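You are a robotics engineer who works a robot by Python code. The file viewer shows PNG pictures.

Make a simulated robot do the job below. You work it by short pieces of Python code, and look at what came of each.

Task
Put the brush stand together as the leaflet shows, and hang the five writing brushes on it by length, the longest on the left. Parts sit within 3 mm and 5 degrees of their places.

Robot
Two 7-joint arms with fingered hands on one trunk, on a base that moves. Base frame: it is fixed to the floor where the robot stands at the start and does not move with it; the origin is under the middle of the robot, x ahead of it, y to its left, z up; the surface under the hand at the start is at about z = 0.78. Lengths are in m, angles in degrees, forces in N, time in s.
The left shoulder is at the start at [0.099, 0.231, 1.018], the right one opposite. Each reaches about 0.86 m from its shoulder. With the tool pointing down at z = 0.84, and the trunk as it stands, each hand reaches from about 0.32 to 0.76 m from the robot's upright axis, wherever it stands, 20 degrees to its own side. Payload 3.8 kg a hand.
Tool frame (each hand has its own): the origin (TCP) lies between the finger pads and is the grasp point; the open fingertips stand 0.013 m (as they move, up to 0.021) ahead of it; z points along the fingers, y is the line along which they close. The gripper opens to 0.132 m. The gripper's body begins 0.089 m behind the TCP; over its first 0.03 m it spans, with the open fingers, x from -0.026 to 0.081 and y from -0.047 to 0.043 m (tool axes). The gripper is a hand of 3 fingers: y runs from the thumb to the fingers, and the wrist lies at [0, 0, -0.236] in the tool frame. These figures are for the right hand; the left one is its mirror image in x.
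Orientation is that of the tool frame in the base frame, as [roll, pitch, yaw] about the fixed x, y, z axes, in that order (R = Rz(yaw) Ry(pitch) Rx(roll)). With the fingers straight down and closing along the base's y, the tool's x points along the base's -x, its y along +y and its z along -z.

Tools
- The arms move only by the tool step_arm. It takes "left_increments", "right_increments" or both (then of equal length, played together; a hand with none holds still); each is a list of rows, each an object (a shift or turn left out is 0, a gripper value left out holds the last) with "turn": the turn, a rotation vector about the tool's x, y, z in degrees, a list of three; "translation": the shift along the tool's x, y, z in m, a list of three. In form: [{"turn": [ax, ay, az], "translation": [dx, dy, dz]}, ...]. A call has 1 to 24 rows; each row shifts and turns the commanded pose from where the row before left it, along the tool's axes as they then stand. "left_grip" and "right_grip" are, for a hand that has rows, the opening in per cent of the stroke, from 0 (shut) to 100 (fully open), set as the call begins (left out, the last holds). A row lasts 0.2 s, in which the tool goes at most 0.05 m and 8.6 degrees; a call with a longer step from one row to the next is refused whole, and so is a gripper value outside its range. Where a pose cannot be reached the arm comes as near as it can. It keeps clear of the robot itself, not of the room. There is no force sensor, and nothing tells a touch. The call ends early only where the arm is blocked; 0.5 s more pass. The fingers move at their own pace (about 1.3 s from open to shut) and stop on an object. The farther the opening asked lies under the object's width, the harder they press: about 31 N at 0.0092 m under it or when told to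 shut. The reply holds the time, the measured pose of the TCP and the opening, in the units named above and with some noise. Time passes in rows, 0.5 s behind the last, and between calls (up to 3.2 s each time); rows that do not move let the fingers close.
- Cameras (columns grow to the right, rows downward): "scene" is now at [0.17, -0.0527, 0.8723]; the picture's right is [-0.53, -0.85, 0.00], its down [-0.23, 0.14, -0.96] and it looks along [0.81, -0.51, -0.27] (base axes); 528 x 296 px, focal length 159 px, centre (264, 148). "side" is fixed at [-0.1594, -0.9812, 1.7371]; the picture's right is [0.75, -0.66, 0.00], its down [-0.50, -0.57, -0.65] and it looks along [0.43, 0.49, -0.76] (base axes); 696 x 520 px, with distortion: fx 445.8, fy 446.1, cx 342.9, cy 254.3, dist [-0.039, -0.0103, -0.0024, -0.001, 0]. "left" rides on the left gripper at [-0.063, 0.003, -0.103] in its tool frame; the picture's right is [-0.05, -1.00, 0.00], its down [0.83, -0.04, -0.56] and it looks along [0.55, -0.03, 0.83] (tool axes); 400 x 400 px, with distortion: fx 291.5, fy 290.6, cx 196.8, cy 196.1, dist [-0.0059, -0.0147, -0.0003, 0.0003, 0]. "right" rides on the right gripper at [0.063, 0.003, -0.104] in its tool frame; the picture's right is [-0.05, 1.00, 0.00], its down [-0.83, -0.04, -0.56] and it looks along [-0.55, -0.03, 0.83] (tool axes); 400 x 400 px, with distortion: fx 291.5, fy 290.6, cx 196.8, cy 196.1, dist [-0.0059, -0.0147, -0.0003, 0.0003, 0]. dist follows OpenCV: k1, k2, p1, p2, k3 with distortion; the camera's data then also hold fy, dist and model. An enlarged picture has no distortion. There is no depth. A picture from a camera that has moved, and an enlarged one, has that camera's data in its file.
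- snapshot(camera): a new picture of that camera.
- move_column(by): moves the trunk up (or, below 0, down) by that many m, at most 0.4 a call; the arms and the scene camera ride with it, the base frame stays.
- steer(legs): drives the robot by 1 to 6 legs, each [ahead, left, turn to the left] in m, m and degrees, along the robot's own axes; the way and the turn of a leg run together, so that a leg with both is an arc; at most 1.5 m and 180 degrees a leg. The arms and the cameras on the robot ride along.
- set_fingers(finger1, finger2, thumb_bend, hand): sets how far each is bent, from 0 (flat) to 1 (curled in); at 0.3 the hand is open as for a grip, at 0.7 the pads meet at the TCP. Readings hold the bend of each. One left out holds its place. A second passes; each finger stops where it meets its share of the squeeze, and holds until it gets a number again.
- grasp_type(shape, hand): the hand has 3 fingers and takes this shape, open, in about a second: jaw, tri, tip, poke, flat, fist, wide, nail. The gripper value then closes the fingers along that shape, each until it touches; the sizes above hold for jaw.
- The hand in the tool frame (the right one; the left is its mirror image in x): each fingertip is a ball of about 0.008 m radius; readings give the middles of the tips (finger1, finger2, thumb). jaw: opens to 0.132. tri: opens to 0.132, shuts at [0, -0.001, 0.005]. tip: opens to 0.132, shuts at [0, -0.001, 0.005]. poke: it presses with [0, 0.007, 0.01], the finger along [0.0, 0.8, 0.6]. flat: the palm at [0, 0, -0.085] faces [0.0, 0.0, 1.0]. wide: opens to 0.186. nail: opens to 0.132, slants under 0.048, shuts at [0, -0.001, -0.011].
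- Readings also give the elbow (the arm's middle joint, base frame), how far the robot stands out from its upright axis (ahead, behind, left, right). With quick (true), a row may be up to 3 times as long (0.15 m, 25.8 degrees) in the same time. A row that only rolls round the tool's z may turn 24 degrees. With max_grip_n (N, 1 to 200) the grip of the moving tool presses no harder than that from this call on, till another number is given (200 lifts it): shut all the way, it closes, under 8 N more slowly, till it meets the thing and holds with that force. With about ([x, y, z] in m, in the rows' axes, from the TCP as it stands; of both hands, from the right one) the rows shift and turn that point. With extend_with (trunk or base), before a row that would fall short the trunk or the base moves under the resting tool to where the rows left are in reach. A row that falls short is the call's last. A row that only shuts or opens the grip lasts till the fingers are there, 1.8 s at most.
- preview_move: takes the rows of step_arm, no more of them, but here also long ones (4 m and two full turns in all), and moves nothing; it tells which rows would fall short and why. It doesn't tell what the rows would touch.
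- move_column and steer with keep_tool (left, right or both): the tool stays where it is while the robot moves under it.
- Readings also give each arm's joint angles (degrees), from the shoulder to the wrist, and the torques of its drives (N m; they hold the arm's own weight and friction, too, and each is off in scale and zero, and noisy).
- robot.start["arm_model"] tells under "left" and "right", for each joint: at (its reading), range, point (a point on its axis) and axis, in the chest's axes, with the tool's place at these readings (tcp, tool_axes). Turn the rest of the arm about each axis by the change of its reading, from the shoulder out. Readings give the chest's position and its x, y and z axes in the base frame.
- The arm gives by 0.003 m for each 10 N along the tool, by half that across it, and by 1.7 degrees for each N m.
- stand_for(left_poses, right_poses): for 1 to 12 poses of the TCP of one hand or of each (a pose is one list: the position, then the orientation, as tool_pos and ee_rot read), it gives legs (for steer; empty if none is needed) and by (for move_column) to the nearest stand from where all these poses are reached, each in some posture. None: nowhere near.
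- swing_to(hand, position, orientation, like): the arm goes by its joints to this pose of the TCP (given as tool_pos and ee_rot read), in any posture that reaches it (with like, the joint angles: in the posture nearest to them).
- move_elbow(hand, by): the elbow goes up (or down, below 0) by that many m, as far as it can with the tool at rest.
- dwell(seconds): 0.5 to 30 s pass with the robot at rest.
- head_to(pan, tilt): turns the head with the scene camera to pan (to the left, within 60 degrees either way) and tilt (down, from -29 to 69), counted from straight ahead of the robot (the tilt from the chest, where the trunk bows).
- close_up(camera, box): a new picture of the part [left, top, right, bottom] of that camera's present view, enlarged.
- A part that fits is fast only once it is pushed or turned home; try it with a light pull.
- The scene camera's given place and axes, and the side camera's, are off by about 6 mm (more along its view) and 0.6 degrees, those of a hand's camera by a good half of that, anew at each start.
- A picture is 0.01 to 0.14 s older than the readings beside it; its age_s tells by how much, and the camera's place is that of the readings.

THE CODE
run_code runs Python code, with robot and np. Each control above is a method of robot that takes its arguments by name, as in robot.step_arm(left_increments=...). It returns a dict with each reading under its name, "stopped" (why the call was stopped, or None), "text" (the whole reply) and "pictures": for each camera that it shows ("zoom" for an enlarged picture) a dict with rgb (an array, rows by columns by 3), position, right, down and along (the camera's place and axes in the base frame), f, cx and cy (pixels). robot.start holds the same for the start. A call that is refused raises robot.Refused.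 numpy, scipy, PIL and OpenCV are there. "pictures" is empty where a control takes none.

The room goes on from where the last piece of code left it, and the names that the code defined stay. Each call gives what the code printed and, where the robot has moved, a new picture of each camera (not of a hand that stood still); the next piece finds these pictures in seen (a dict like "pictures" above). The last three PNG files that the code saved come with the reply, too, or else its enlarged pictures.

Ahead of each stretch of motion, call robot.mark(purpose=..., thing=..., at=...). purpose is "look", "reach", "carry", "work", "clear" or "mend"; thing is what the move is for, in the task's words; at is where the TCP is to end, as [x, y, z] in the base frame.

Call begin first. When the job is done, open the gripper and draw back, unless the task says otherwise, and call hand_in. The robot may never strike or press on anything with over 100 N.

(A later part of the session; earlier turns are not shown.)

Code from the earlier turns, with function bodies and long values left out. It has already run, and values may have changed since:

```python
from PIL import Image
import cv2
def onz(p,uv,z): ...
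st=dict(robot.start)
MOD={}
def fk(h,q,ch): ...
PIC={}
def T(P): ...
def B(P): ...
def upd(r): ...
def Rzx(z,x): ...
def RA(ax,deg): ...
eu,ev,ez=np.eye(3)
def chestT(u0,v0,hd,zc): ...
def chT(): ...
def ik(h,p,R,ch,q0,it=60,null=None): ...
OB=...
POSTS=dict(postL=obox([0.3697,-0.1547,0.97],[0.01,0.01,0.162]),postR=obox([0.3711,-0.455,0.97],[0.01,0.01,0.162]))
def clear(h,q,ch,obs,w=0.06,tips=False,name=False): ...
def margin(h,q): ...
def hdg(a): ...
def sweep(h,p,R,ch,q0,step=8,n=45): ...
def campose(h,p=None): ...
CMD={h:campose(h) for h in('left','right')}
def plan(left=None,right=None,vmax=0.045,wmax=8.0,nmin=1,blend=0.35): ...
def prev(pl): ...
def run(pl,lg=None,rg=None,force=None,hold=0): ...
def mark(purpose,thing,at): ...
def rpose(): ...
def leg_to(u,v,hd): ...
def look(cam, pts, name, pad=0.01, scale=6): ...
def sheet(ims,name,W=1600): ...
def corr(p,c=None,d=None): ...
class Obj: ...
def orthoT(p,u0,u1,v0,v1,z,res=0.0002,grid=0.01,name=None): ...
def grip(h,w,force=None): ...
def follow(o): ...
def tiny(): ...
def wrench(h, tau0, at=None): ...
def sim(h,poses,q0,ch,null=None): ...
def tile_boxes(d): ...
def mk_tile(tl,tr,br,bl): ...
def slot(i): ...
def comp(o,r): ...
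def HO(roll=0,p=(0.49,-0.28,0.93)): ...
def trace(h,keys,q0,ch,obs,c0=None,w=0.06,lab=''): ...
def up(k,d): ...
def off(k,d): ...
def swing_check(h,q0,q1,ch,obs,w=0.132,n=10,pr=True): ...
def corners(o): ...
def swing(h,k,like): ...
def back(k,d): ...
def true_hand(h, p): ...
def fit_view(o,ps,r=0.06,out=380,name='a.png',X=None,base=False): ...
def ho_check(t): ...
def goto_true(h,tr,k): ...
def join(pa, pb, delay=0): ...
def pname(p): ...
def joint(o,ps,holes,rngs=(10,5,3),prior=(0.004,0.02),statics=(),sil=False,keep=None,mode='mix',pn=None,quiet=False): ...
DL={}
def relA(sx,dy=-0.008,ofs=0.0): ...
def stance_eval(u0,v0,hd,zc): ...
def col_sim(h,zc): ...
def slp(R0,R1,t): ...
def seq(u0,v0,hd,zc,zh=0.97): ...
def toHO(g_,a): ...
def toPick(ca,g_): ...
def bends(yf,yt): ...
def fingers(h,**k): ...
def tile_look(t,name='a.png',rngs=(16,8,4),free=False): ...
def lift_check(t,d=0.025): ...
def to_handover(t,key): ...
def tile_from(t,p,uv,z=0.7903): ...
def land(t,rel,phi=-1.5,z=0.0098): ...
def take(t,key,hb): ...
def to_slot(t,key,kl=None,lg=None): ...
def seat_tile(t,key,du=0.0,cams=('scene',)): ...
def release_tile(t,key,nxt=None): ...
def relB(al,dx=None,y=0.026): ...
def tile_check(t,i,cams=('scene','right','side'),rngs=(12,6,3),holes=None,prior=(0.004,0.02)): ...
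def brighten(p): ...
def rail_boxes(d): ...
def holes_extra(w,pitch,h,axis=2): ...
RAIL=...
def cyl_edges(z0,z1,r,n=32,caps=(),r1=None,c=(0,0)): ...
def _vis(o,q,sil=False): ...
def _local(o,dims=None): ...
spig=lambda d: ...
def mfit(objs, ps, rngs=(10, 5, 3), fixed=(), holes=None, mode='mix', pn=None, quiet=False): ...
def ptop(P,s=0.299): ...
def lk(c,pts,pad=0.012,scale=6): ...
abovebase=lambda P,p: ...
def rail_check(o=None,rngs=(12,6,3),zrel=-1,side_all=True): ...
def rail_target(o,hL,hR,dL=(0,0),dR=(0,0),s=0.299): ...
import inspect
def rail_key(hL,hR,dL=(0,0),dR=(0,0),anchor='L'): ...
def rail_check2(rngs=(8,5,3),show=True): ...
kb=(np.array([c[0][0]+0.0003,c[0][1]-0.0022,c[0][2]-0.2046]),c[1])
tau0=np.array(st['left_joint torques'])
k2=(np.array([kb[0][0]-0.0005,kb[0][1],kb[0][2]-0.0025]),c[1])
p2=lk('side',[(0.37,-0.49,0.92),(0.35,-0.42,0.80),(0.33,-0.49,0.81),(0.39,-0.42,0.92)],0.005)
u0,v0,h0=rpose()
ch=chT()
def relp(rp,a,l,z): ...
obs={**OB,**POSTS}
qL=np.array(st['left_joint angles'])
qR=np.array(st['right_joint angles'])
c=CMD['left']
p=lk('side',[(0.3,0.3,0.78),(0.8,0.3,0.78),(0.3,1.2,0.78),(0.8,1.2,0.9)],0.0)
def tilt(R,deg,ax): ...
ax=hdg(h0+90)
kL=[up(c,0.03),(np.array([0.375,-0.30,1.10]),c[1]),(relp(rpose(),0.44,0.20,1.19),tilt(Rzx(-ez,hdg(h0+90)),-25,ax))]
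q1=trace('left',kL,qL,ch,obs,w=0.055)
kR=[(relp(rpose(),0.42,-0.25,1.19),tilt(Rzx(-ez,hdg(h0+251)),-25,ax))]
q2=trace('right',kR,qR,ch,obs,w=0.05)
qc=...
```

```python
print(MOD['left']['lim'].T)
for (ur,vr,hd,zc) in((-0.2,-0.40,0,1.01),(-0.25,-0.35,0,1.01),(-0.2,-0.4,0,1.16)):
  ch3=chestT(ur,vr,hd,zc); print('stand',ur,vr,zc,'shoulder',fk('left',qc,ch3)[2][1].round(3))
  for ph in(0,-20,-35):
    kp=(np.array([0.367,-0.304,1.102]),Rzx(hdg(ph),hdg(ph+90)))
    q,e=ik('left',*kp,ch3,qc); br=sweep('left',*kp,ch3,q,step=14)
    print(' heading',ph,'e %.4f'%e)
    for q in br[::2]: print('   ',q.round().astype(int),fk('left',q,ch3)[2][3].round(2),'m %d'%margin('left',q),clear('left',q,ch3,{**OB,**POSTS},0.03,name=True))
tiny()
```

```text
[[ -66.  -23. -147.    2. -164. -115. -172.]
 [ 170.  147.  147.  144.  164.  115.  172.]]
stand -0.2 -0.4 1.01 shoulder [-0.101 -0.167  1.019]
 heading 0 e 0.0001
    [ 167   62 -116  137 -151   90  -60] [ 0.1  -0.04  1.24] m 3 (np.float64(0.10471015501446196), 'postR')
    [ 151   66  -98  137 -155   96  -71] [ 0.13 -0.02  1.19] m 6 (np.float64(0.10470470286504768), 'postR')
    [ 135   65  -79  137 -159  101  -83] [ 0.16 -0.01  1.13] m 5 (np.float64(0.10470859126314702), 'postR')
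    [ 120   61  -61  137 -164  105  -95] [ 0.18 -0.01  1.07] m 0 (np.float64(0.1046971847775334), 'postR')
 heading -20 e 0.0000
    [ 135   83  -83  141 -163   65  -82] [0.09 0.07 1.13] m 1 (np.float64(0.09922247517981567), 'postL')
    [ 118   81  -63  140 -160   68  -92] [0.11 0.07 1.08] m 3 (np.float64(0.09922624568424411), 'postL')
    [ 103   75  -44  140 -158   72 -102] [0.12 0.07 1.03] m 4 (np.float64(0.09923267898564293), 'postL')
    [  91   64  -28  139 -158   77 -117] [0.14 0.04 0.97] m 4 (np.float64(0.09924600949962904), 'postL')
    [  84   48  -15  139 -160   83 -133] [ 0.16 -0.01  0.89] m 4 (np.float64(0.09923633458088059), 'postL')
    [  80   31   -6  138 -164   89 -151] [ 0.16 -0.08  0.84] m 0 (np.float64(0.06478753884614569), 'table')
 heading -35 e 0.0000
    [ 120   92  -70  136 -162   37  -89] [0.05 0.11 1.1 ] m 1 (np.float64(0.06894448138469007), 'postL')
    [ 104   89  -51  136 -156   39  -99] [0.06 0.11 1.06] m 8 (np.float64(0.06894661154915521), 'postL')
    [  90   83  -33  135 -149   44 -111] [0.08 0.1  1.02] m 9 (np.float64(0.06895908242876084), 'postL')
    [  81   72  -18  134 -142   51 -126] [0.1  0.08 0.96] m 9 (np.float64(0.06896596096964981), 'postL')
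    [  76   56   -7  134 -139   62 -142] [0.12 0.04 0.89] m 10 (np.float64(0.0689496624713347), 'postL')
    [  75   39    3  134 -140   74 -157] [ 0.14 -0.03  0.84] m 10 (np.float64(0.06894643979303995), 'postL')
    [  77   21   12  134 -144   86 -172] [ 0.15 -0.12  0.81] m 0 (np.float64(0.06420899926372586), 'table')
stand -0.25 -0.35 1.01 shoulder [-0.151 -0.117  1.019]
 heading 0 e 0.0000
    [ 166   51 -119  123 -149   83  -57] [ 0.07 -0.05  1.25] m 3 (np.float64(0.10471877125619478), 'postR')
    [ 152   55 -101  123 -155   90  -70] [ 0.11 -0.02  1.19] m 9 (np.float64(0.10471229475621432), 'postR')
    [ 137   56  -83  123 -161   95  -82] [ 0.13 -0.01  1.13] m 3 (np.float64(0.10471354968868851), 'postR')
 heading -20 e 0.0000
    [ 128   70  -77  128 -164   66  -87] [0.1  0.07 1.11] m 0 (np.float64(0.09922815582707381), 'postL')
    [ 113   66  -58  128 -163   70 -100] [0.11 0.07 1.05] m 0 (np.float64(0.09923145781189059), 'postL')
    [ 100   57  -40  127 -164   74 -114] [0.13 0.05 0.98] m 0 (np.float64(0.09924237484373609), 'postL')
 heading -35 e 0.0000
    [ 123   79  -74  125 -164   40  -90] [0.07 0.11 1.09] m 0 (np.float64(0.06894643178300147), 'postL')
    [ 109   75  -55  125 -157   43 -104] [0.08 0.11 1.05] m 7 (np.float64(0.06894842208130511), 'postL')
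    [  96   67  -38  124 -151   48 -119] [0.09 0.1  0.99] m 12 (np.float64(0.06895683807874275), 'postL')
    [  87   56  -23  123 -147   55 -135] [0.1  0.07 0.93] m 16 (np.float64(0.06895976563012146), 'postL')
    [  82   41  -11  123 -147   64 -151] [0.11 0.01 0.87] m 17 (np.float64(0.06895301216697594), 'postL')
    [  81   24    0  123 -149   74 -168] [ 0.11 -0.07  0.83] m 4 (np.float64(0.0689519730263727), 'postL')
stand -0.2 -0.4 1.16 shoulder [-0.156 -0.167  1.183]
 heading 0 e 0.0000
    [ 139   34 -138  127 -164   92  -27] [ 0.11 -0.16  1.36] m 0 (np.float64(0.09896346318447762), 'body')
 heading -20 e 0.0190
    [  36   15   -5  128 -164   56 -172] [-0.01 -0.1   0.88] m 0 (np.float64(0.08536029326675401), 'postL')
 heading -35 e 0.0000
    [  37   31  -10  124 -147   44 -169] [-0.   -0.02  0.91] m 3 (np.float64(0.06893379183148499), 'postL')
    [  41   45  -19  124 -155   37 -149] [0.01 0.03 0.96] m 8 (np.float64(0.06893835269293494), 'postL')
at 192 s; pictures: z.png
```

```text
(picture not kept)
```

```python
def flip(q):
    q=np.array(q,float); q[4]+=180 if q[4]<0 else -180; q[5]*=-1; q[6]+=180 if q[6]<0 else -180; return q
kLift=(np.array([0.375,-0.30,1.13]),c[1])
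qa=trace('left',[up(c,0.03),kLift],qL,ch,obs,w=0.055)
kT=(relp(rpose(),0.62,0.14,1.24),Rzx(hdg(h0-10),hdg(h0+80)))
q,e=ik('left',*kT,ch,np.array([110,70,-65,115,15,-50,85.])); print(q.round(),e)
for qq in sweep('left',*kT,ch,q,step=14)[::2]: print('   ',qq.round().astype(int),fk('left',qq,ch)[2][3].round(2),'m %d'%margin('left',qq))
qT=q
swing_check('left',qa,qT,ch,obs,w=0.055)
print('right wrist',fk('right',qR,ch)[2][5], 'raised', fk('right',q2,ch)[0],fk('right',q2,ch)[2][5])
ur,vr=0.02,0.76; ch2=chestT(ur,vr,0,1.01)
c0=(relp((ur,vr,0),0.62,0.14,1.09),Rzx(hdg(-10),hdg(80)))
qa2,e=ik('left',*c0,ch2,qT); print(qa2.round(),e)
kp=(np.array([0.665,0.97,0.80]),Rzx(-ez,ev))
qb=trace('left',[up(kp,0.1),kp],qa2,ch2,OB,c0,0.06,'pick')
kh=(relp((ur,vr,0),0.58,0.10,1.16),Rzx(eu,ev))
qc=trace('left',[up(kp,0.1),kh],qb,ch2,OB,kp,0.03,'up')
for (ur,vr,hd) in((-0.2,-0.42,0),(-0.2,-0.35,0),(-0.25,-0.35,0)):
    ch3=chestT(ur,vr,hd,1.01); kh=(relp((ur,vr,hd),0.58,0.10,1.16),Rzx(hdg(hd),hdg(hd+90)))
    kp=(np.array([0.367,-0.304,1.102]),Rzx(eu,ev))
    trace('left',[up(kp,0.05),kp],qc,ch3,{**OB,**POSTS},kh,0.03,str((ur,vr,hd)))
tiny()
```

```text
left 7 rows q [118  59 -68 114 -63  98 -60] elb [ 0.5  -0.03  1.31] min clear 29 postL @0 end 110 margin 17 jump 6 err 0.0
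[ 98.  71. -70. 122.  11. -63.  91.] 3.724073644174288e-06
    [ 155   56 -145  121    3  -57  145] [ 0.41 -0.02  1.43] m 2
    [ 144   65 -128  121    6  -58  129] [0.46 0.01 1.39] m 18
    [ 129   71 -109  122    8  -59  115] [0.48 0.03 1.34] m 22
    [114  72 -90 122  10 -61 103] [0.5  0.04 1.29] m 22
    [ 98  71 -70 122  11 -63  91] [0.52 0.04 1.24] m 22
    [ 84  65 -51 121  12 -65  78] [0.53 0.03 1.18] m 22
    [ 72  55 -34 121  11 -68  62] [0.52 0.01 1.11] m 23
    [ 65  41 -20 120   9 -71  45] [ 0.5  -0.03  1.04] m 23
    [ 61  25  -8 120   6 -74  26] [ 0.46 -0.08  0.99] m 24
    [ 60   8   3 120   2 -75   8] [ 0.4  -0.15  0.96] m 24
    [ 63  -8  15 120  -2 -75 -11] [ 0.34 -0.21  0.97] m 14
  0.0 [ 0.37 -0.3   1.13] dir [ 0.02 -0.   -1.  ] elb [ 0.5  -0.03  1.31] 110 postR
  0.1 [ 0.32 -0.33  1.13] dir [-0.25 -0.16 -0.96] elb [ 0.5  -0.03  1.31] 100 postR
  0.2 [ 0.28 -0.37  1.15] dir [-0.47 -0.32 -0.82] elb [ 0.5  -0.02  1.3 ] 90 postR
  0.3 [ 0.25 -0.4   1.18] dir [-0.62 -0.48 -0.62] elb [ 0.51 -0.01  1.29] 92 postR
  0.4 [ 0.25 -0.44  1.23] dir [-0.66 -0.65 -0.38] elb [ 0.51 -0.01  1.28] 88 postR
  0.5 [ 0.28 -0.47  1.27] dir [-0.59 -0.79 -0.15] elb [0.51 0.   1.27] 86 postR
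  0.6 [ 0.33 -0.49  1.3 ] dir [-0.41 -0.91  0.04] elb [0.51 0.01 1.27] 88 postR
  0.7 [ 0.39 -0.5   1.31] dir [-0.15 -0.98  0.15] elb [0.52 0.02 1.26] 92 postR
  0.8 [ 0.47 -0.49  1.31] dir [ 0.14 -0.97  0.18] elb [0.52 0.03 1.25] 100 postR
  0.9 [ 0.55 -0.47  1.28] dir [ 0.44 -0.89  0.12] elb [0.52 0.03 1.24] 103 postL
  1.0 [ 0.61 -0.42  1.24] dir [ 0.69 -0.72  0.  ] elb [0.52 0.04 1.24] 95 postL
right wrist [ 0.2111 -0.619   1.2569] raised [ 0.2185 -0.6152  1.19  ] [ 0.138  -0.556   1.4041]
[112.  79. -61. 133.  16. -72.  86.] 1.652644073315125e-05
pick left 15 rows q [114  56 -73  68  92 -91  38] elb [0.41 1.13 1.03] min clear 58 table @14 end 58 margin 11 jump 10 err 0.0
up left 15 rows q [137  67 -71 131  28 -96  89] elb [0.37 1.16 1.14] min clear 80 table @0 end 173 margin 12 jump 9 err 0.0
(-0.2, -0.42, 0) left 3 rows q [131  69 -75 139  21 -99  95] elb [ 0.15 -0.01  1.12] min clear 104 postR @2 end 104 margin 4 jump 4 err 0.0
(-0.2, -0.35, 0) left 3 rows q [ 134   54  -77  132   20 -106   96] elb [ 0.19 -0.01  1.12] min clear 104 postR @2 end 104 margin 9 jump 8 err 0.0
(-0.25, -0.35, 0) left 3 rows q [132  55 -78 123  17 -97  94] elb [ 0.14 -0.01  1.11] min clear 104 postR @2 end 104 margin 18 jump 7 err 0.0
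at 192 s; pictures: z.png
```

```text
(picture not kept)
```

```python
qm=np.array([112,70,-70,116,-75,52,-45.]); km=fk('left',qm,ch)[:2]; print(km[0],km[1][:,2],km[1][:,0])
kL=[up(c,0.03),(np.array([0.375,-0.30,1.10]),c[1]),km]
qa=trace('left',kL,qL,ch,obs,w=0.055)
kT=(relp(rpose(),0.63,0.12,1.25),Rzx(hdg(h0-22),hdg(h0+68)))
qT,e=ik('left',*kT,ch,np.array([108,70,-72,118,11,-48,91.])); print(qT.round(),e)
swing_check('left',qa,qT,ch,obs,w=0.055)
plL=plan(left=kL); plR=plan(right=kR); prev(join(plL,plR,3))
# sweep of both arms over the walk
legs=[(-0.06,0.0,0),(-0.06,0.62,0),(0.02,0.76,0)]
a=rpose(); mn=[]
for b in legs:
    for t in np.linspace(0,1,6):
        x=np.array(a)+(np.array(b)-np.array(a))*t; chx=chestT(*x,1.1646)
        mn.append((clear('left',qT,chx,obs,0.055,True,True),clear('right',q2,chx,obs,0.05,True,True)))
    a=b
print(min(m[0] for m in mn),min(m[1] for m in mn))
tiny()
```

```text
[ 0.4087 -0.4219  1.1651] [-0.1121 -0.6926 -0.7125] [-0.4357  0.6787 -0.5912]
 left 13 rows q [105  68 -60 116 -79  58 -43] elb [0.51 0.02 1.27] min clear 29 postL @0 end 86 margin 19 jump 6 err 0.0
[102.  74. -75. 117.  12. -43.  93.] 6.60026016968288e-05
  0.0 [ 0.41 -0.42  1.17] dir [-0.11 -0.69 -0.71] elb [0.51 0.02 1.27] 37 postR
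  0.1 [ 0.38 -0.43  1.18] dir [-0.27 -0.74 -0.61] elb [0.51 0.03 1.26] 24 postR
  0.2 [ 0.35 -0.44  1.21] dir [-0.38 -0.79 -0.47] elb [0.51 0.03 1.26] 32 postR
  0.3 [ 0.35 -0.45  1.23] dir [-0.44 -0.84 -0.32] elb [0.51 0.03 1.26] 57 postR
  0.4 [ 0.35 -0.46  1.26] dir [-0.43 -0.89 -0.16] elb [0.51 0.04 1.26] 90 postR
  0.5 [ 0.38 -0.47  1.29] dir [-0.35 -0.94 -0.02] elb [0.51 0.04 1.26] 110 postR
  0.6 [ 0.41 -0.48  1.31] dir [-0.22 -0.97  0.09] elb [0.51 0.04 1.26] 107 postR
  0.7 [ 0.46 -0.48  1.31] dir [-0.05 -0.99  0.15] elb [0.51 0.05 1.26] 110 postR
  0.8 [ 0.51 -0.48  1.3 ] dir [ 0.14 -0.98  0.16] elb [0.51 0.05 1.26] 118 postR
  0.9 [ 0.56 -0.46  1.28] dir [ 0.34 -0.93  0.1 ] elb [0.51 0.05 1.25] 123 postL
  1.0 [ 0.61 -0.44  1.25] dir [ 0.53 -0.85  0.  ] elb [0.51 0.06 1.25] 120 postL
13 rows: every row is in reach
(np.float64(0.10885846237576882), 'postL') (np.float64(0.04443712253101214), 'postL')
at 192 s; pictures: scene, side, z.png
```

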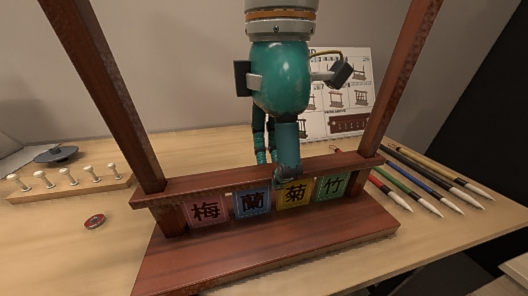

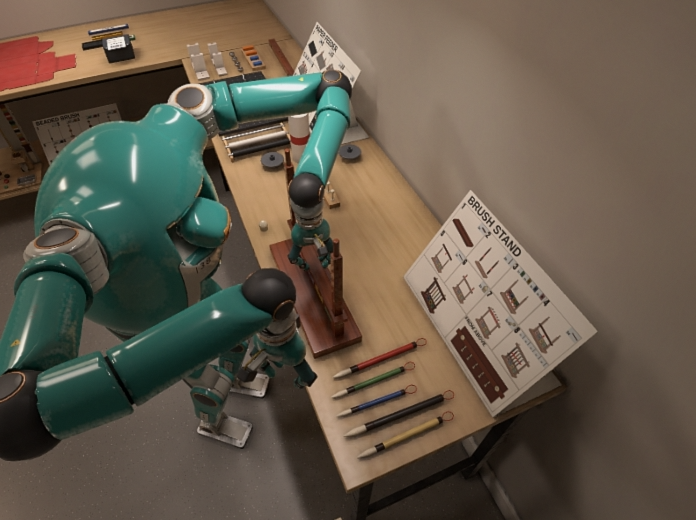

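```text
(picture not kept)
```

```python
qm=np.array([118,74,-74,102,-72,52,-45.]); km=fk('left',qm,ch)[:2]; print(km[0],km[1][:,2],km[1][:,0])
kL=[up(c,0.03),(np.array([0.38,-0.30,1.10]),c[1]),km]
qa=trace('left',kL,qL,ch,obs,w=0.055)
kT=(relp(rpose(),0.64,0.14,1.26),Rzx(hdg(h0-20),hdg(h0+70)))
qT,e=ik('left',*kT,ch,np.array([110,72,-74,112,11,-45,91.])); print(qT.round(),e)
swing_check('left',qa,qT,ch,obs,w=0.055)
kR=[(relp(rpose(),0.42,-0.25,1.21),tilt(Rzx(-ez,hdg(h0+235)),-28,ax))]
q2=trace('right',kR,qR,ch,obs,w=0.05)
plL=plan(left=kL); Q,e=sim('left',plL['left'],qL,ch); print([round(clear('left',q,ch,obs,0.055,True)*1000) for q in Q])
tiny()
```

```text
[ 0.5188 -0.4219  1.2397] [ 0.0624 -0.7729 -0.6314] [-0.6144  0.4689 -0.6346]
 left 15 rows q [108  71 -60 102 -78  59 -43] elb [0.51 0.04 1.28] min clear 29 postL @0 end 136 margin 19 jump 6 err 0.0
[104.  76. -77. 115.  13. -42.  93.] 9.9625101227935e-05
  0.0 [ 0.52 -0.42  1.24] dir [ 0.06 -0.77 -0.63] elb [0.51 0.04 1.28] 136 postL
  0.1 [ 0.48 -0.44  1.25] dir [-0.09 -0.84 -0.53] elb [0.51 0.04 1.28] 132 postR
  0.2 [ 0.46 -0.45  1.27] dir [-0.2  -0.89 -0.4 ] elb [0.51 0.04 1.28] 114 postR
  0.3 [ 0.44 -0.46  1.29] dir [-0.26 -0.93 -0.25] elb [0.51 0.05 1.28] 125 postR
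  0.4 [ 0.44 -0.47  1.31] dir [-0.27 -0.96 -0.11] elb [0.51 0.05 1.27] 138 postL
  0.5 [ 0.45 -0.47  1.33] dir [-0.21 -0.98  0.03] elb [0.51 0.05 1.27] 138 postL
  0.6 [ 0.48 -0.48  1.34] dir [-0.1  -0.99  0.13] elb [0.51 0.05 1.27] 138 postL
  0.7 [ 0.51 -0.47  1.34] dir [ 0.05 -0.98  0.18] elb [0.51 0.06 1.27] 139 postL
  0.8 [ 0.55 -0.47  1.33] dir [ 0.22 -0.96  0.17] elb [0.51 0.06 1.27] 139 postL
  0.9 [ 0.59 -0.45  1.3 ] dir [ 0.4  -0.91  0.11] elb [0.51 0.06 1.26] 140 postL
  1.0 [ 0.63 -0.43  1.26] dir [ 0.55 -0.83 -0.  ] elb [0.51 0.06 1.26] 133 postL
 right 6 rows q [128  91 -74 122 -76  91  96] elb [-0.13 -0.66  1.33] min clear 169 postR @0 end 202 margin 21 jump 5 err 0.0
[30, 52, 56, 58, 72, 93, 111, 95, 84, 82, 91, 107, 129, 137, 137]
at 192 s; pictures: z.png
```

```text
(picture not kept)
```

```python
mark('clear','lower rail',km[0])
grip('left',0.056)
assert st['left_gripper_width']>0.05
r=run(join(plan(left=kL),plan(right=kR),3))
if not r.get('stopped'):
    print(swing_check('left',np.array(st['left_joint angles']),qT,chT(),obs,0.056,pr=False))
p=lk('scene',[(0.35,-0.12,0.92),(0.35,-0.49,0.92),(0.33,-0.12,0.81),(0.33,-0.49,0.81)],0.005,scale=4)
p2=lk('side',[(0.5,0.4,0.78),(0.6,0.52,0.82),(0.6,0.4,0.78),(0.5,0.52,0.82)],0.03)
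sheet([brighten(p)['rgb'],p2['rgb']],'a.png',1300)
```

```text
left at [ 0.37  -0.302  0.892] err [1.3 0.1 1.4] [-0.05  0.41 -0.23] w 0.0552 q [ 96  52 -84 124 -94  78 -52] elb [ 0.523 -0.052  1.193]
   tips [[-0.0119, 0.0364, 0.0056], [0.0128, 0.0363, 0.0048], [0.0003, -0.0363, 0.0036]]
left at [ 0.5181 -0.4186  1.2408] err [-0.7  3.3  1.1] [ 0.22  0.35 -0.24] w 0.0556 q [108  72 -61 102 -77  58 -44] elb [0.506 0.04  1.286]
right at [ 0.2185 -0.6159  1.2091] err [-0.1 -0.7 -0.9] [-0.3  -0.04 -0.13] w 0.0339 q [128  91 -75 122 -76  90  96] elb [-0.134 -0.663  1.33 ]
0.11544025180975123
at 197 s; pictures: scene, right, left, side, a.png
```

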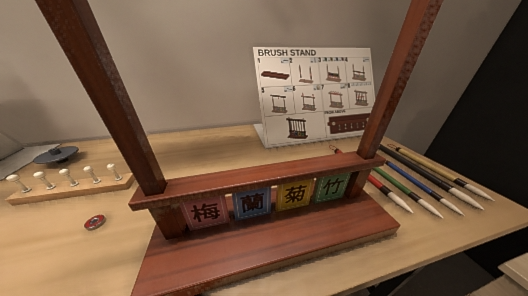

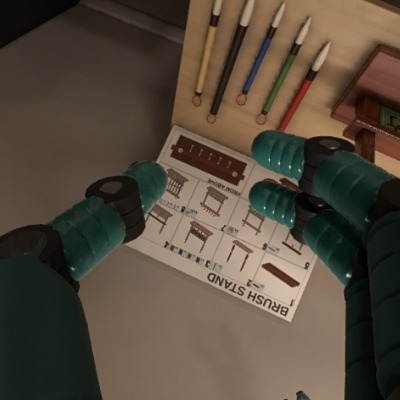

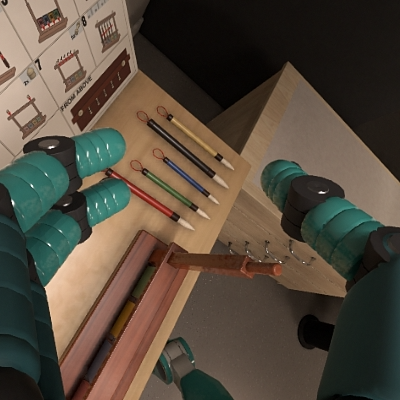

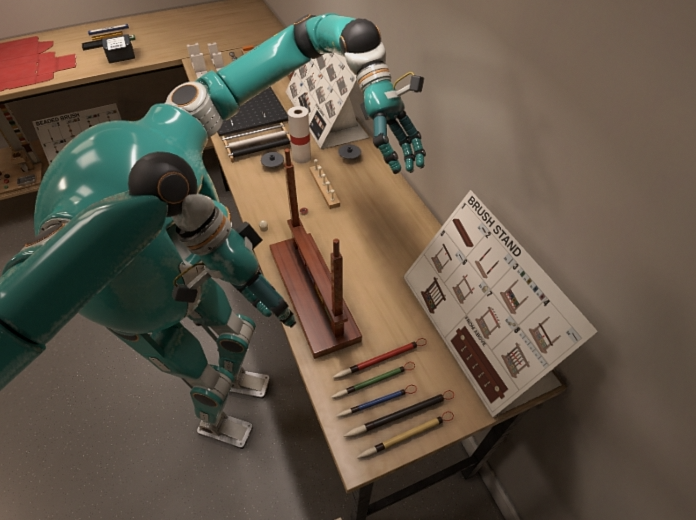

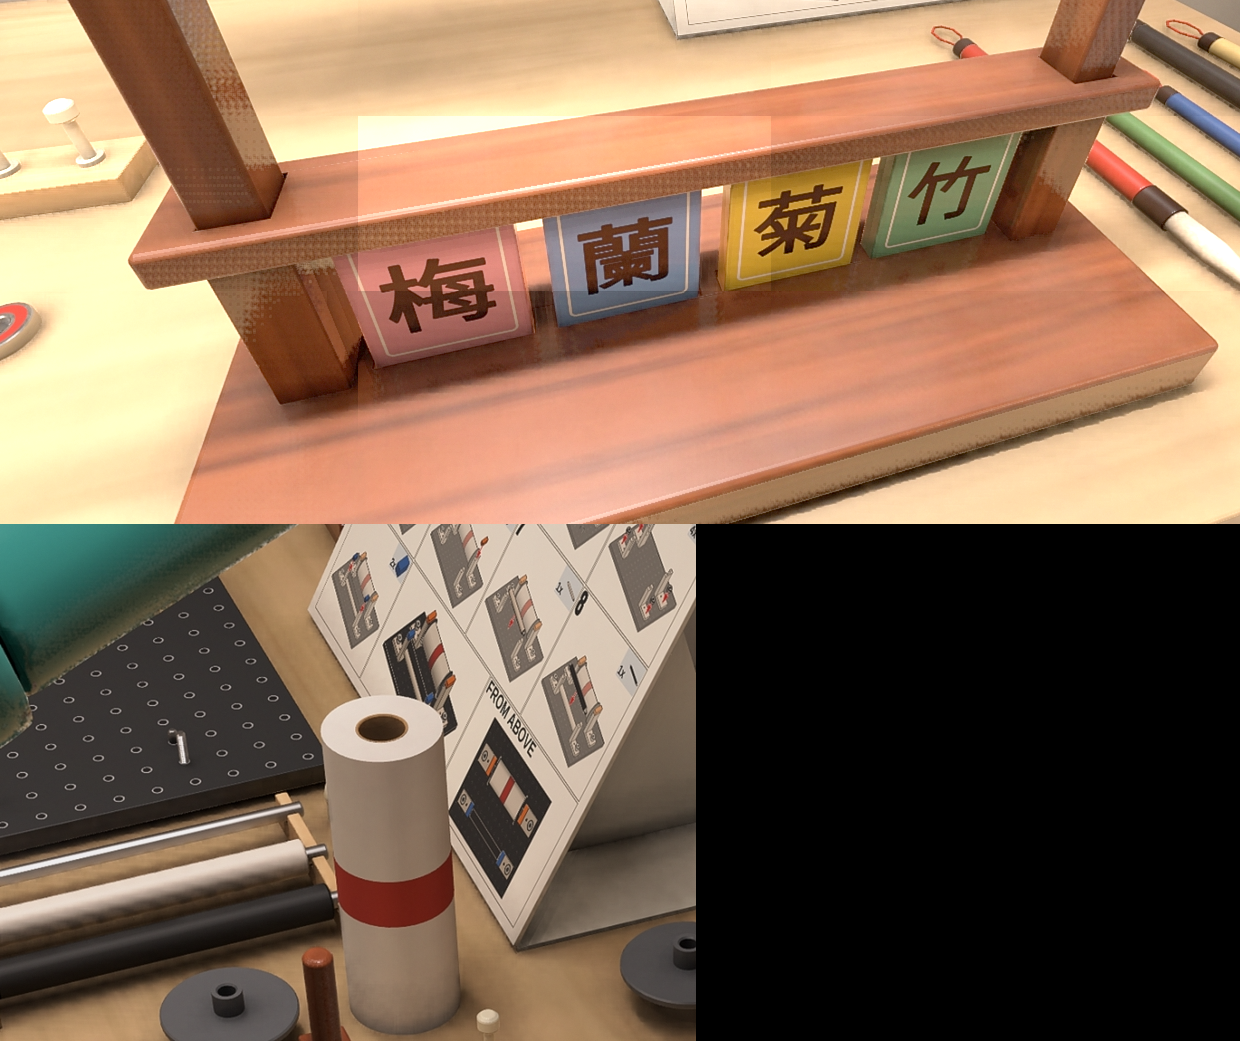

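```python
BP=[(0.31,-0.53,0.78),(0.58,-0.53,0.78),(0.31,-0.77,0.78),(0.58,-0.77,0.78)]
for cam in('right','left','side','scene'):
    look(cam,BP,'br0_'+cam,0.005)
sheet([orthoT(PIC['br0_'+cam],0.30,0.59,-0.78,-0.52,0.787,res=0.0005,grid=0.02) for cam in('right','left','side')],'a.png')
p=look('scene',[(0.604,-0.35,0.78),(0.604,-0.77,0.78),(0.753,-0.35,1.045),(0.753,-0.77,1.045)],'leafX',0.005)
Image.fromarray(cv2.resize(p['rgb'],None,fx=2,fy=2,interpolation=cv2.INTER_CUBIC)).save('b.png')
```

```text
at 197 s; pictures: a.png, b.png
```

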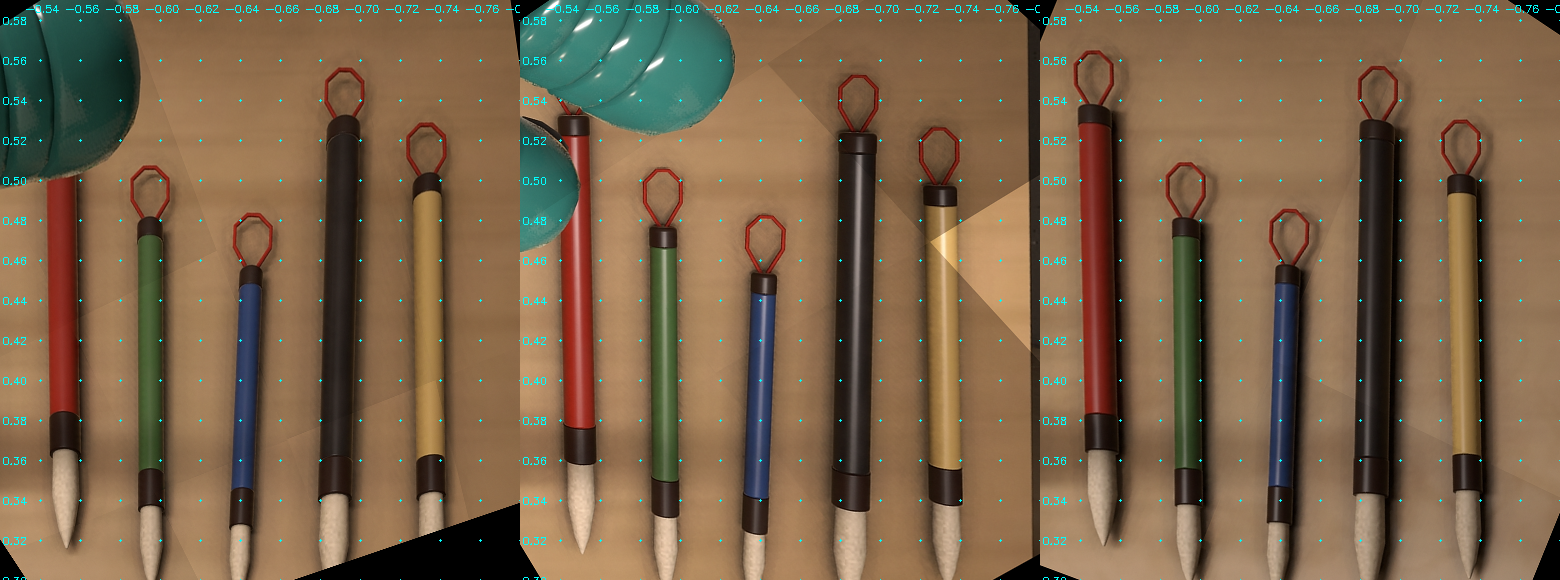

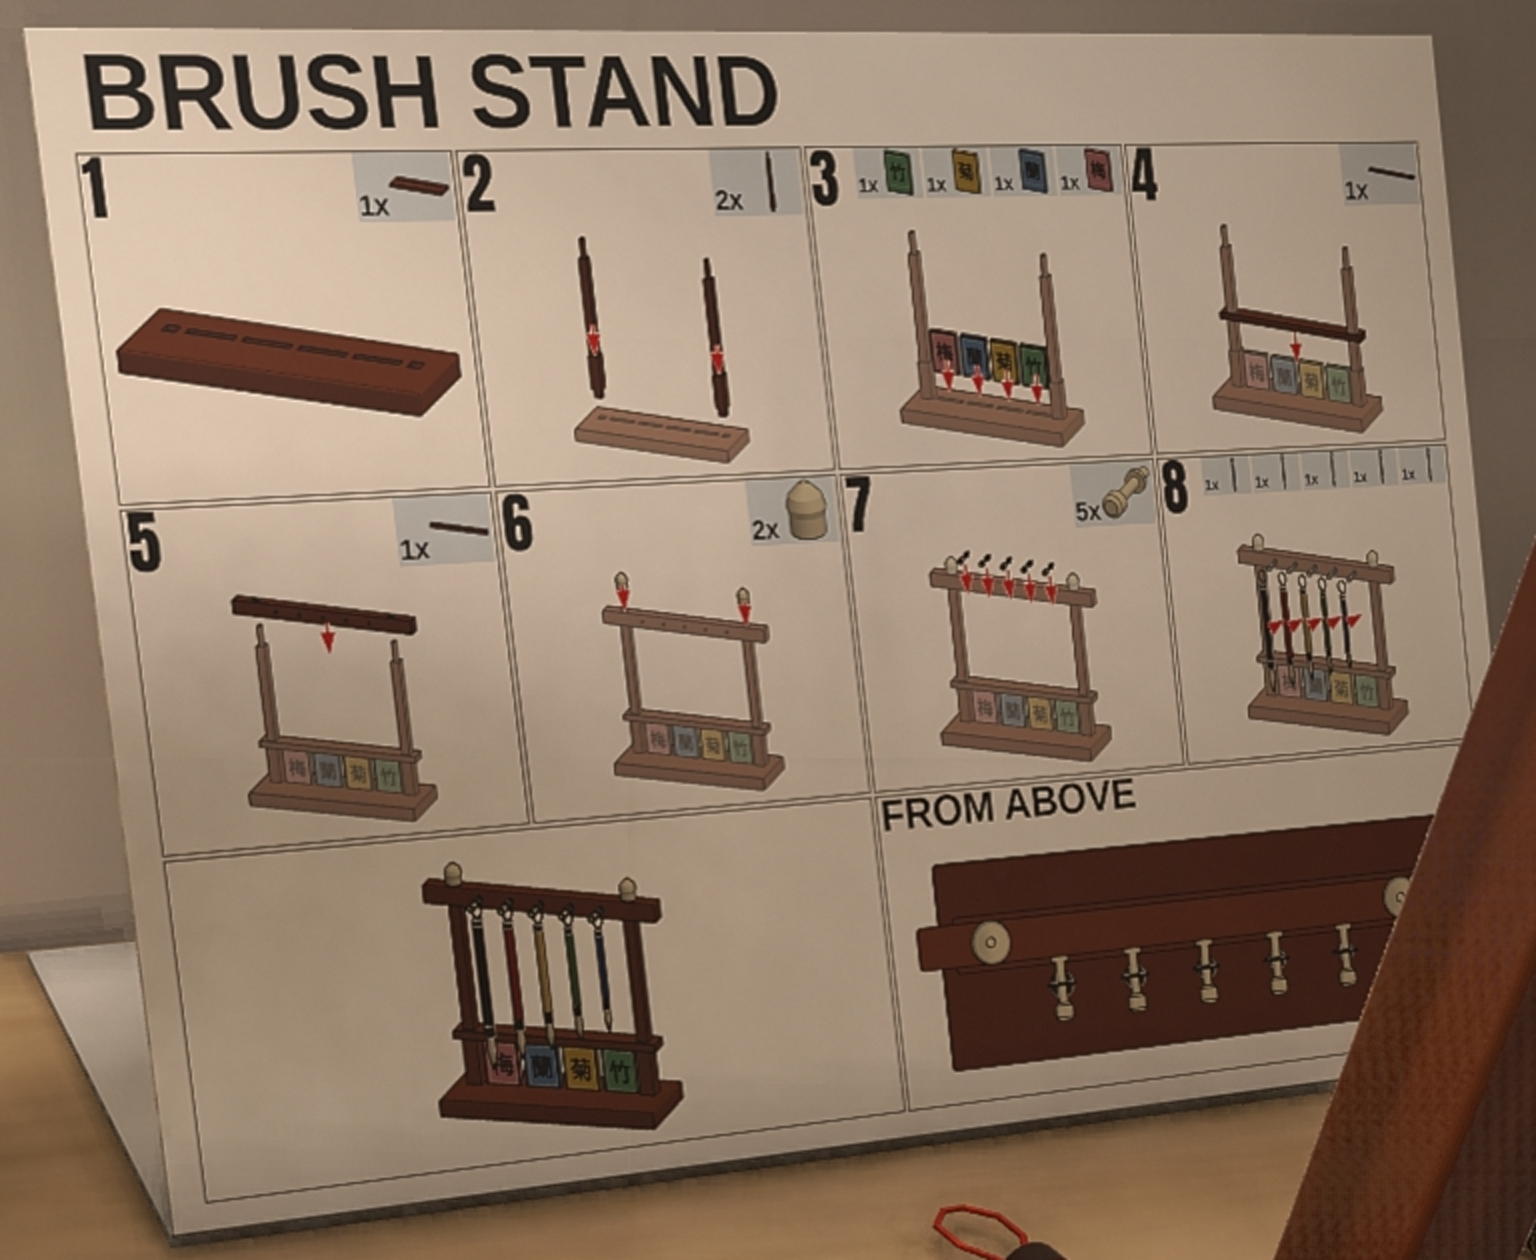

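```python
mark('reach','top beam',(0.665,0.97,0.80))
r=swing('left',kT,qT)
print(st['head pan, tilt'],st['stands out'])
def legs_for(pts):
    old=st['robot x, y, heading']; out=[]
    for p in pts:
        out.append(leg_to(*p)); b=B([p[0],p[1],0]); st['robot x, y, heading']=[b[0],b[1],p[2]-19.2]
    st['robot x, y, heading']=old; return out
print(legs_for([(-0.06,0.02,0),(-0.05,0.60,0),(0.01,0.76,0)]))
qn=np.array(st['left_joint angles']); qr=np.array(st['right_joint angles'])
a=rpose(); mn=[]
for b in [(-0.06,0.02,0),(-0.05,0.60,0),(0.01,0.76,0)]:
    for t in np.linspace(0,1,8):
        x=np.array(a)+(np.array(b)-np.array(a))*t; chx=chestT(*x,1.1646)
        mn.append((clear('left',qn,chx,obs,0.055,True,True),clear('right',qr,chx,obs,0.05,True,True)))
    a=b
print(min(m[0] for m in mn),min(m[1] for m in mn))
tiny()
```

```text
left at [ 0.6263 -0.4311  1.2622] err [-0.4  0.1  2.2] [-0.06 -0.14 -0.15] w 0.0557 q [ 99  75 -70 115  15 -42  88] elb [0.513 0.064 1.245]
[22.1, 32.0] [0.664, 0.28, 0.537, 0.566]
[[-0.14369987296549006, 0.15093735681510795, 36.3], [0.010000000000000002, 0.58, 0.0], [0.06000000000000005, 0.15999999999999992, 0.0]]
(np.float64(0.125114916010199), 'postL') (np.float64(0.05544516258752296), 'postL')
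at 200 s; pictures: scene, left, side, z.png
```

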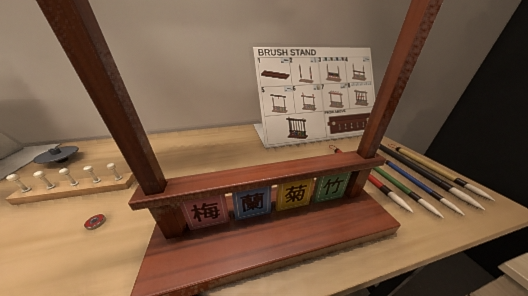

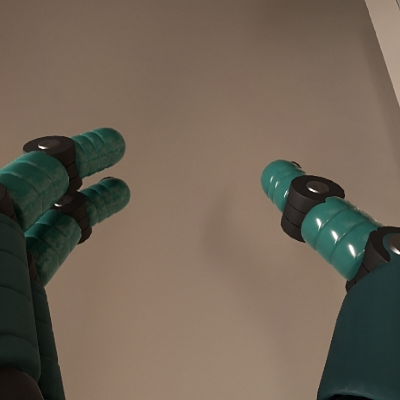

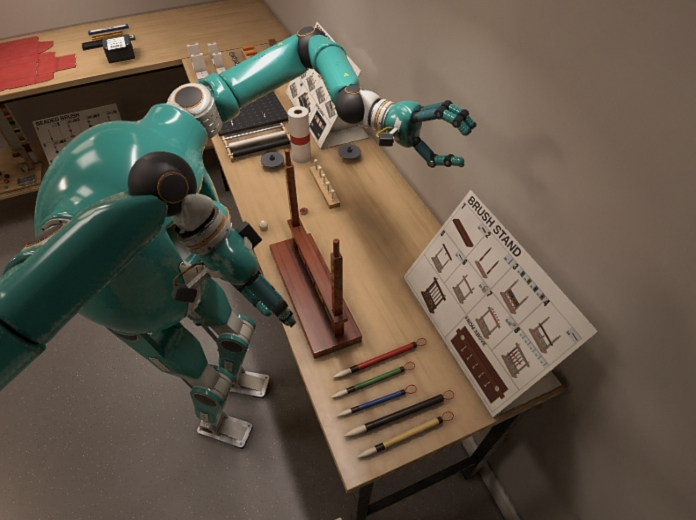

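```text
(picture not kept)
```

```python
def walk(pts):
    r=upd(robot.steer(legs=legs_for(pts)))
    for h in('left','right'): CMD[h]=campose(h)
    print('robot',np.round(rpose(),3),'chest',chT()[0].round(3)); return r
r=walk([(-0.06,0.02,0),(-0.05,0.60,0),(0.01,0.76,0)])
upd(robot.head_to(pan=0,tilt=25))
DL.pop('scene',None); DL.pop('left',None); DL.pop('right',None)
pB=look('scene',[(0.62,0.75,0.78),(0.72,0.75,0.81),(0.62,1.2,0.78),(0.72,1.2,0.81)],'beam_sc0',0.01)
pC=look('scene',[(0.45,0.36,0.78),(0.62,0.36,0.78),(0.45,0.54,0.78),(0.62,0.54,0.83)],'cap_sc0',0.01)
pCr=look('right',[(0.45,0.36,0.78),(0.62,0.36,0.78),(0.45,0.54,0.78),(0.62,0.54,0.83)],'cap_r0',0.01)
sheet([pB['rgb'],pC['rgb'],pCr['rgb']],'a.png')
```

```text
robot [0.011 0.748 0.   ] chest [0.011 0.748 1.166]
at 211 s; pictures: scene, right, left, side, a.png
```

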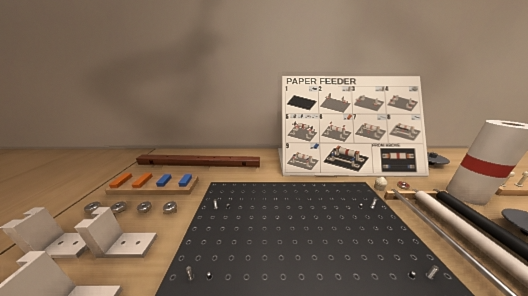

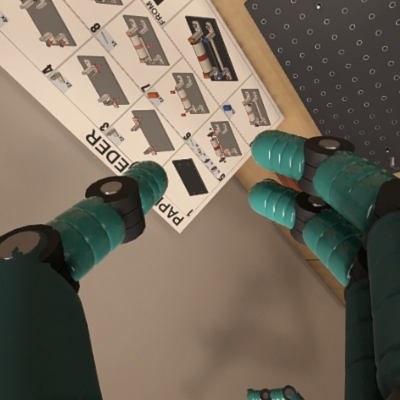

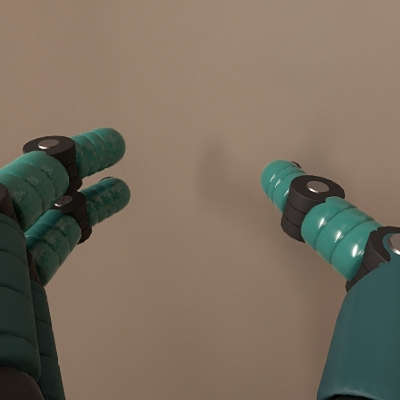

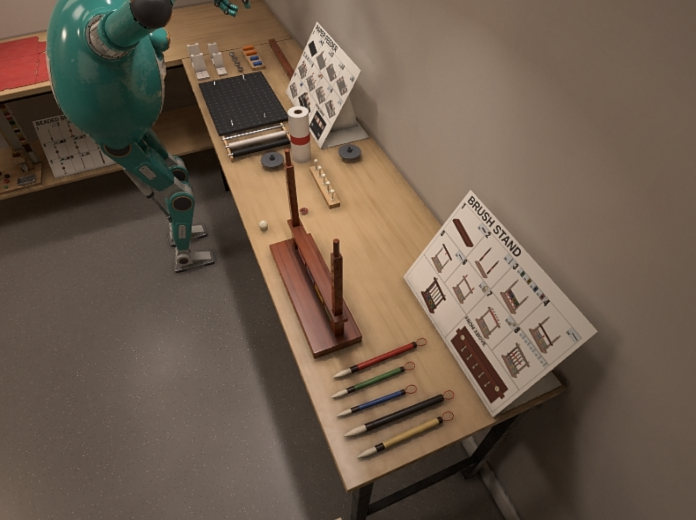

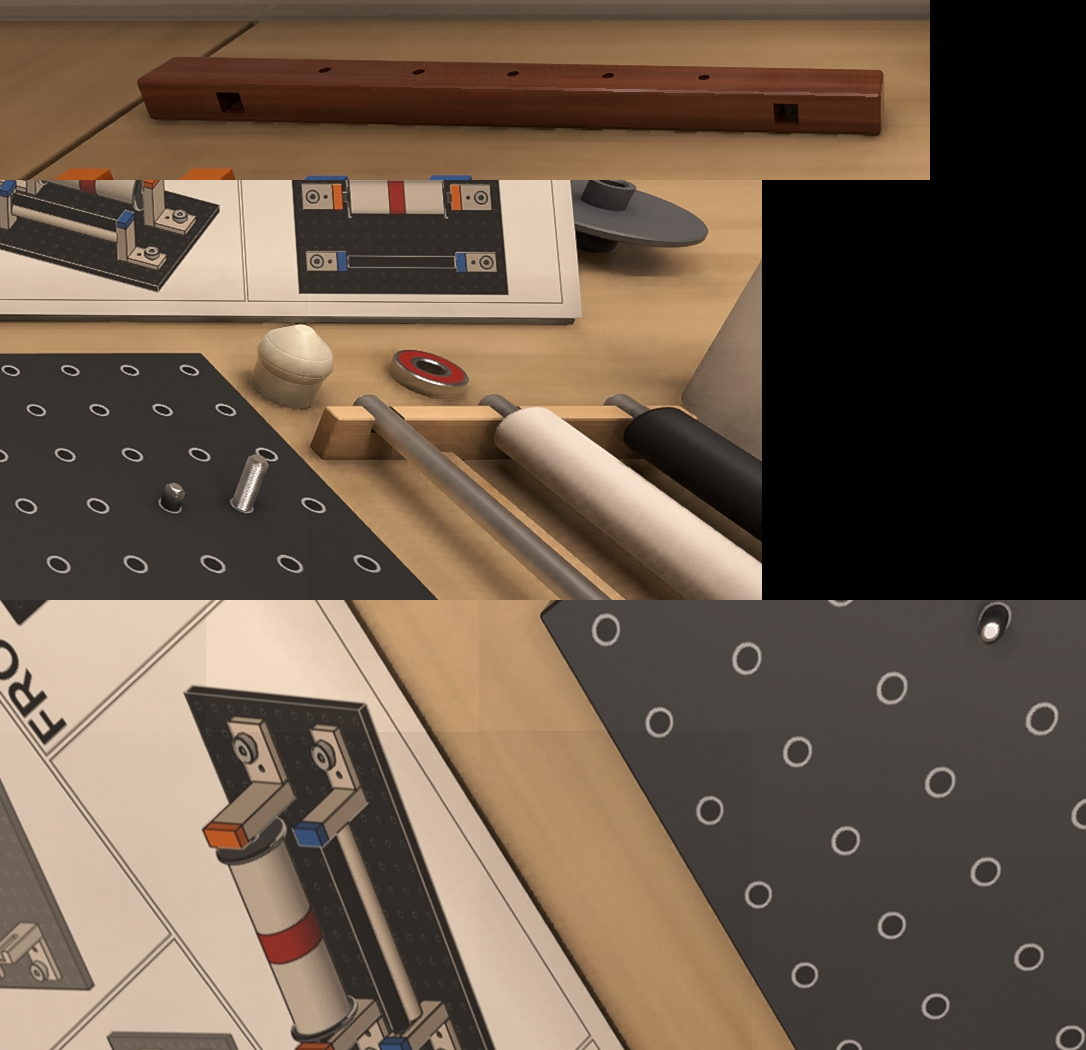

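```python
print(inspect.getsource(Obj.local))
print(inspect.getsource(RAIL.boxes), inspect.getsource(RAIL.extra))
pBs=look('side',[(0.62,0.75,0.78),(0.72,0.75,0.81),(0.62,1.2,0.78),(0.72,1.2,0.81)],'beam_sd0',0.01)
def oz(p,uv,z): return T(onz(corr(p),np.array(uv,float),z))
for nm,uv in(('front bottom L',(150,119)),('front bottom R',(880,135))): print(nm,oz(pB,uv,0.78))
for z in(0.802,0.806):
  for nm,uv in(('top front L',(138,82)),('top back L',(176,57)),('top back R',(884,70)),('top front R',(883,96)),('h1',(325,70)),('h3',(513,73)),('h5',(703,77))): print(z,nm,oz(pB,uv,z))
sheet([cv2.resize(brighten(pB)['rgb'],None,fx=1.7,fy=1.7,interpolation=cv2.INTER_CUBIC),pBs['rgb']],'a.png')
```

```text
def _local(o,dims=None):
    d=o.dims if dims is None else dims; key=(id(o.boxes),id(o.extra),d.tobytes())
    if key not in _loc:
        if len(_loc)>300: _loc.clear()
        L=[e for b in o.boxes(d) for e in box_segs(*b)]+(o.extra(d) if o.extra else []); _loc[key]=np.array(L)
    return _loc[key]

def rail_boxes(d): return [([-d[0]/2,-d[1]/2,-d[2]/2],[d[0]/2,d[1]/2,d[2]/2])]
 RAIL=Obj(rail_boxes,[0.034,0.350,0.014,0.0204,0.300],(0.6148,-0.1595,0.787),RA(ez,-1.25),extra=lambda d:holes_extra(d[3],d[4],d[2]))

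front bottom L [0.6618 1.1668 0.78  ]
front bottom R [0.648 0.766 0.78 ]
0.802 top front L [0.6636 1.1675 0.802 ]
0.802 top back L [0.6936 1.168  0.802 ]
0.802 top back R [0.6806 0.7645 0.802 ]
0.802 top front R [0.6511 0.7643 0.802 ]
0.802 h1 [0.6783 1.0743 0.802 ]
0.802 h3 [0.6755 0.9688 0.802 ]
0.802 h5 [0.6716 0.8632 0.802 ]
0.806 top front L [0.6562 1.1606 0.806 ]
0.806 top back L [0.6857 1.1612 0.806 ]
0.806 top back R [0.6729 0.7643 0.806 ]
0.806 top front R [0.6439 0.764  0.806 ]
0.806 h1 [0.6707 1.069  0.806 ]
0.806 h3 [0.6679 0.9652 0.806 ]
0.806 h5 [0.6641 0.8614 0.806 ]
at 211 s; pictures: a.png
```

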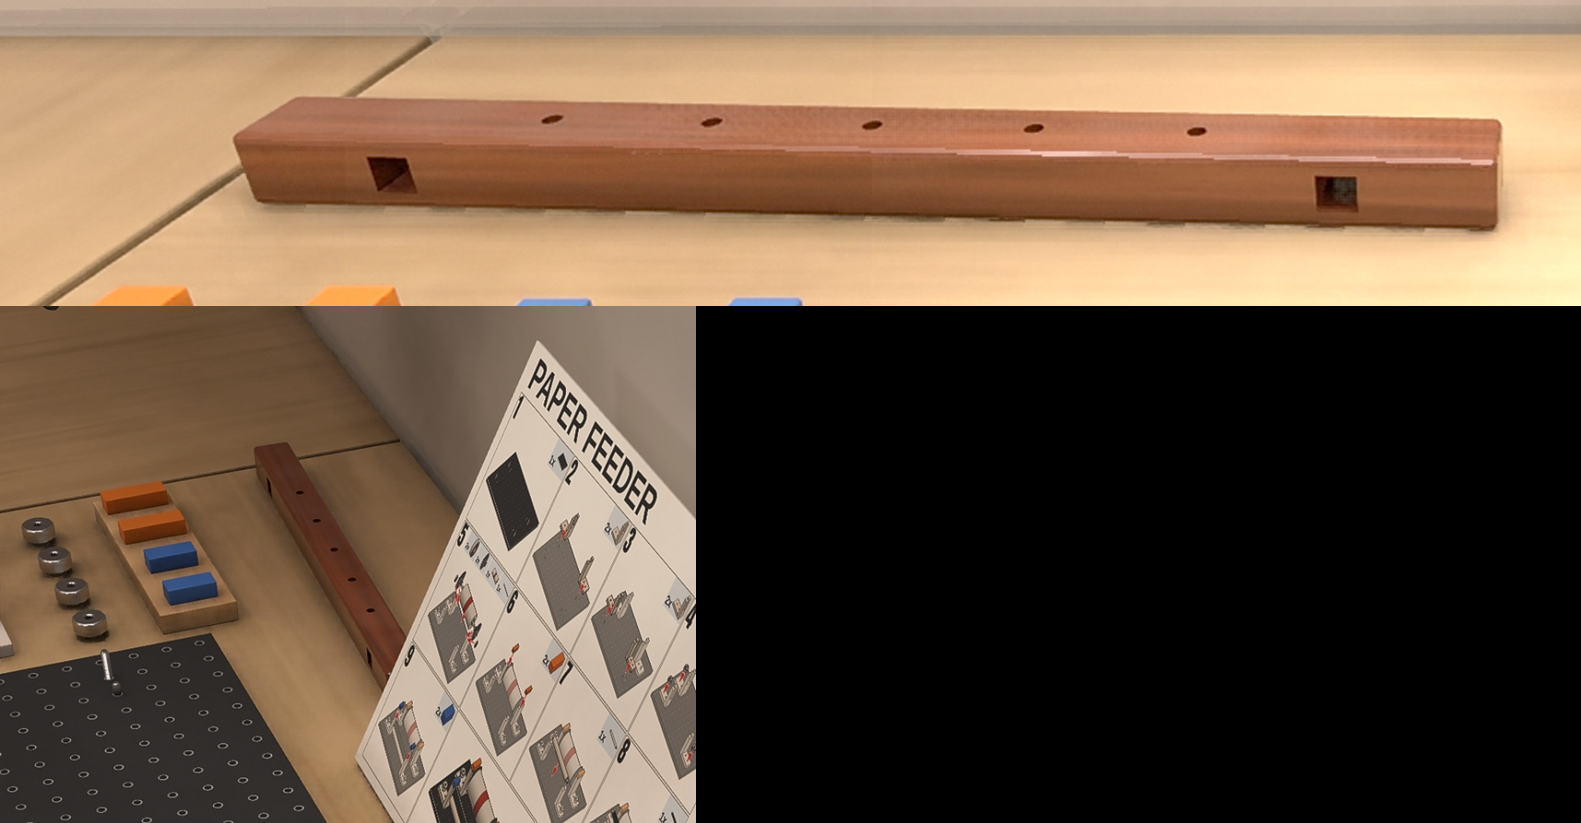

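```python
def circ(c,a,b,r,n=8):
    t=np.arange(n+1)*2*np.pi/n; P=[np.array(c)+r*(np.cos(x)*np.array(a)+np.sin(x)*np.array(b)) for x in t]; return list(zip(P[:-1],P[1:]))
def beam_extra(d):
    out=holes_extra(d[3],d[4],d[2]); n=-np.eye(3)[0]
    for i in range(-2,3):
        for a,b in circ((-d[0]/2,i*d[5],d[6]),ev,ez,d[7]/2,6): out.append((a,b,n,n))
    return out
R0=RA(ez,-1.9)@np.array([-ez,ev,eu]).T
BEAM=Obj(rail_boxes,[0.024,0.400,0.028,0.0128,0.300,0.052,0.0,0.0062],(0.6695,0.9655,0.792),R0,extra=beam_extra)
BEAM.fit([pB],rngs=(8,5,3),prior=((0.01,0.01,0.0005),(0.001,0.001,0.03)),sil=False,mode='mix')
BEAM.fit([pB],rngs=(4,3),dims=True,prior=((0.01,0.01,0.0005),(0.001,0.001,0.03)),sil=False,mode='mix')
im=BEAM.show(brighten(pB),s=1.7)
o1=orthoT(brighten(pBs),0.63,0.71,0.85,1.19,0.804,res=0.00022,grid=0.02); o2=orthoT(brighten(pB),0.63,0.71,0.85,1.19,0.804,res=0.00022,grid=0.02)
sheet([im,o1,o2],'a.png')
```

```text
p [0.6698 0.9659 0.7922] moved [0.3 0.4 0.2] [ 0.   -0.    0.29] n,med [(160, 0.98)] 
p [0.6688 0.9661 0.7924] moved [-1.   0.1  0.1] [ 0.   -0.   -0.24] n,med [(159, 0.46)] [0.0238 0.4002 0.0289 0.0124 0.3014 0.0523 0.0022 0.0054]
at 211 s; pictures: a.png
```

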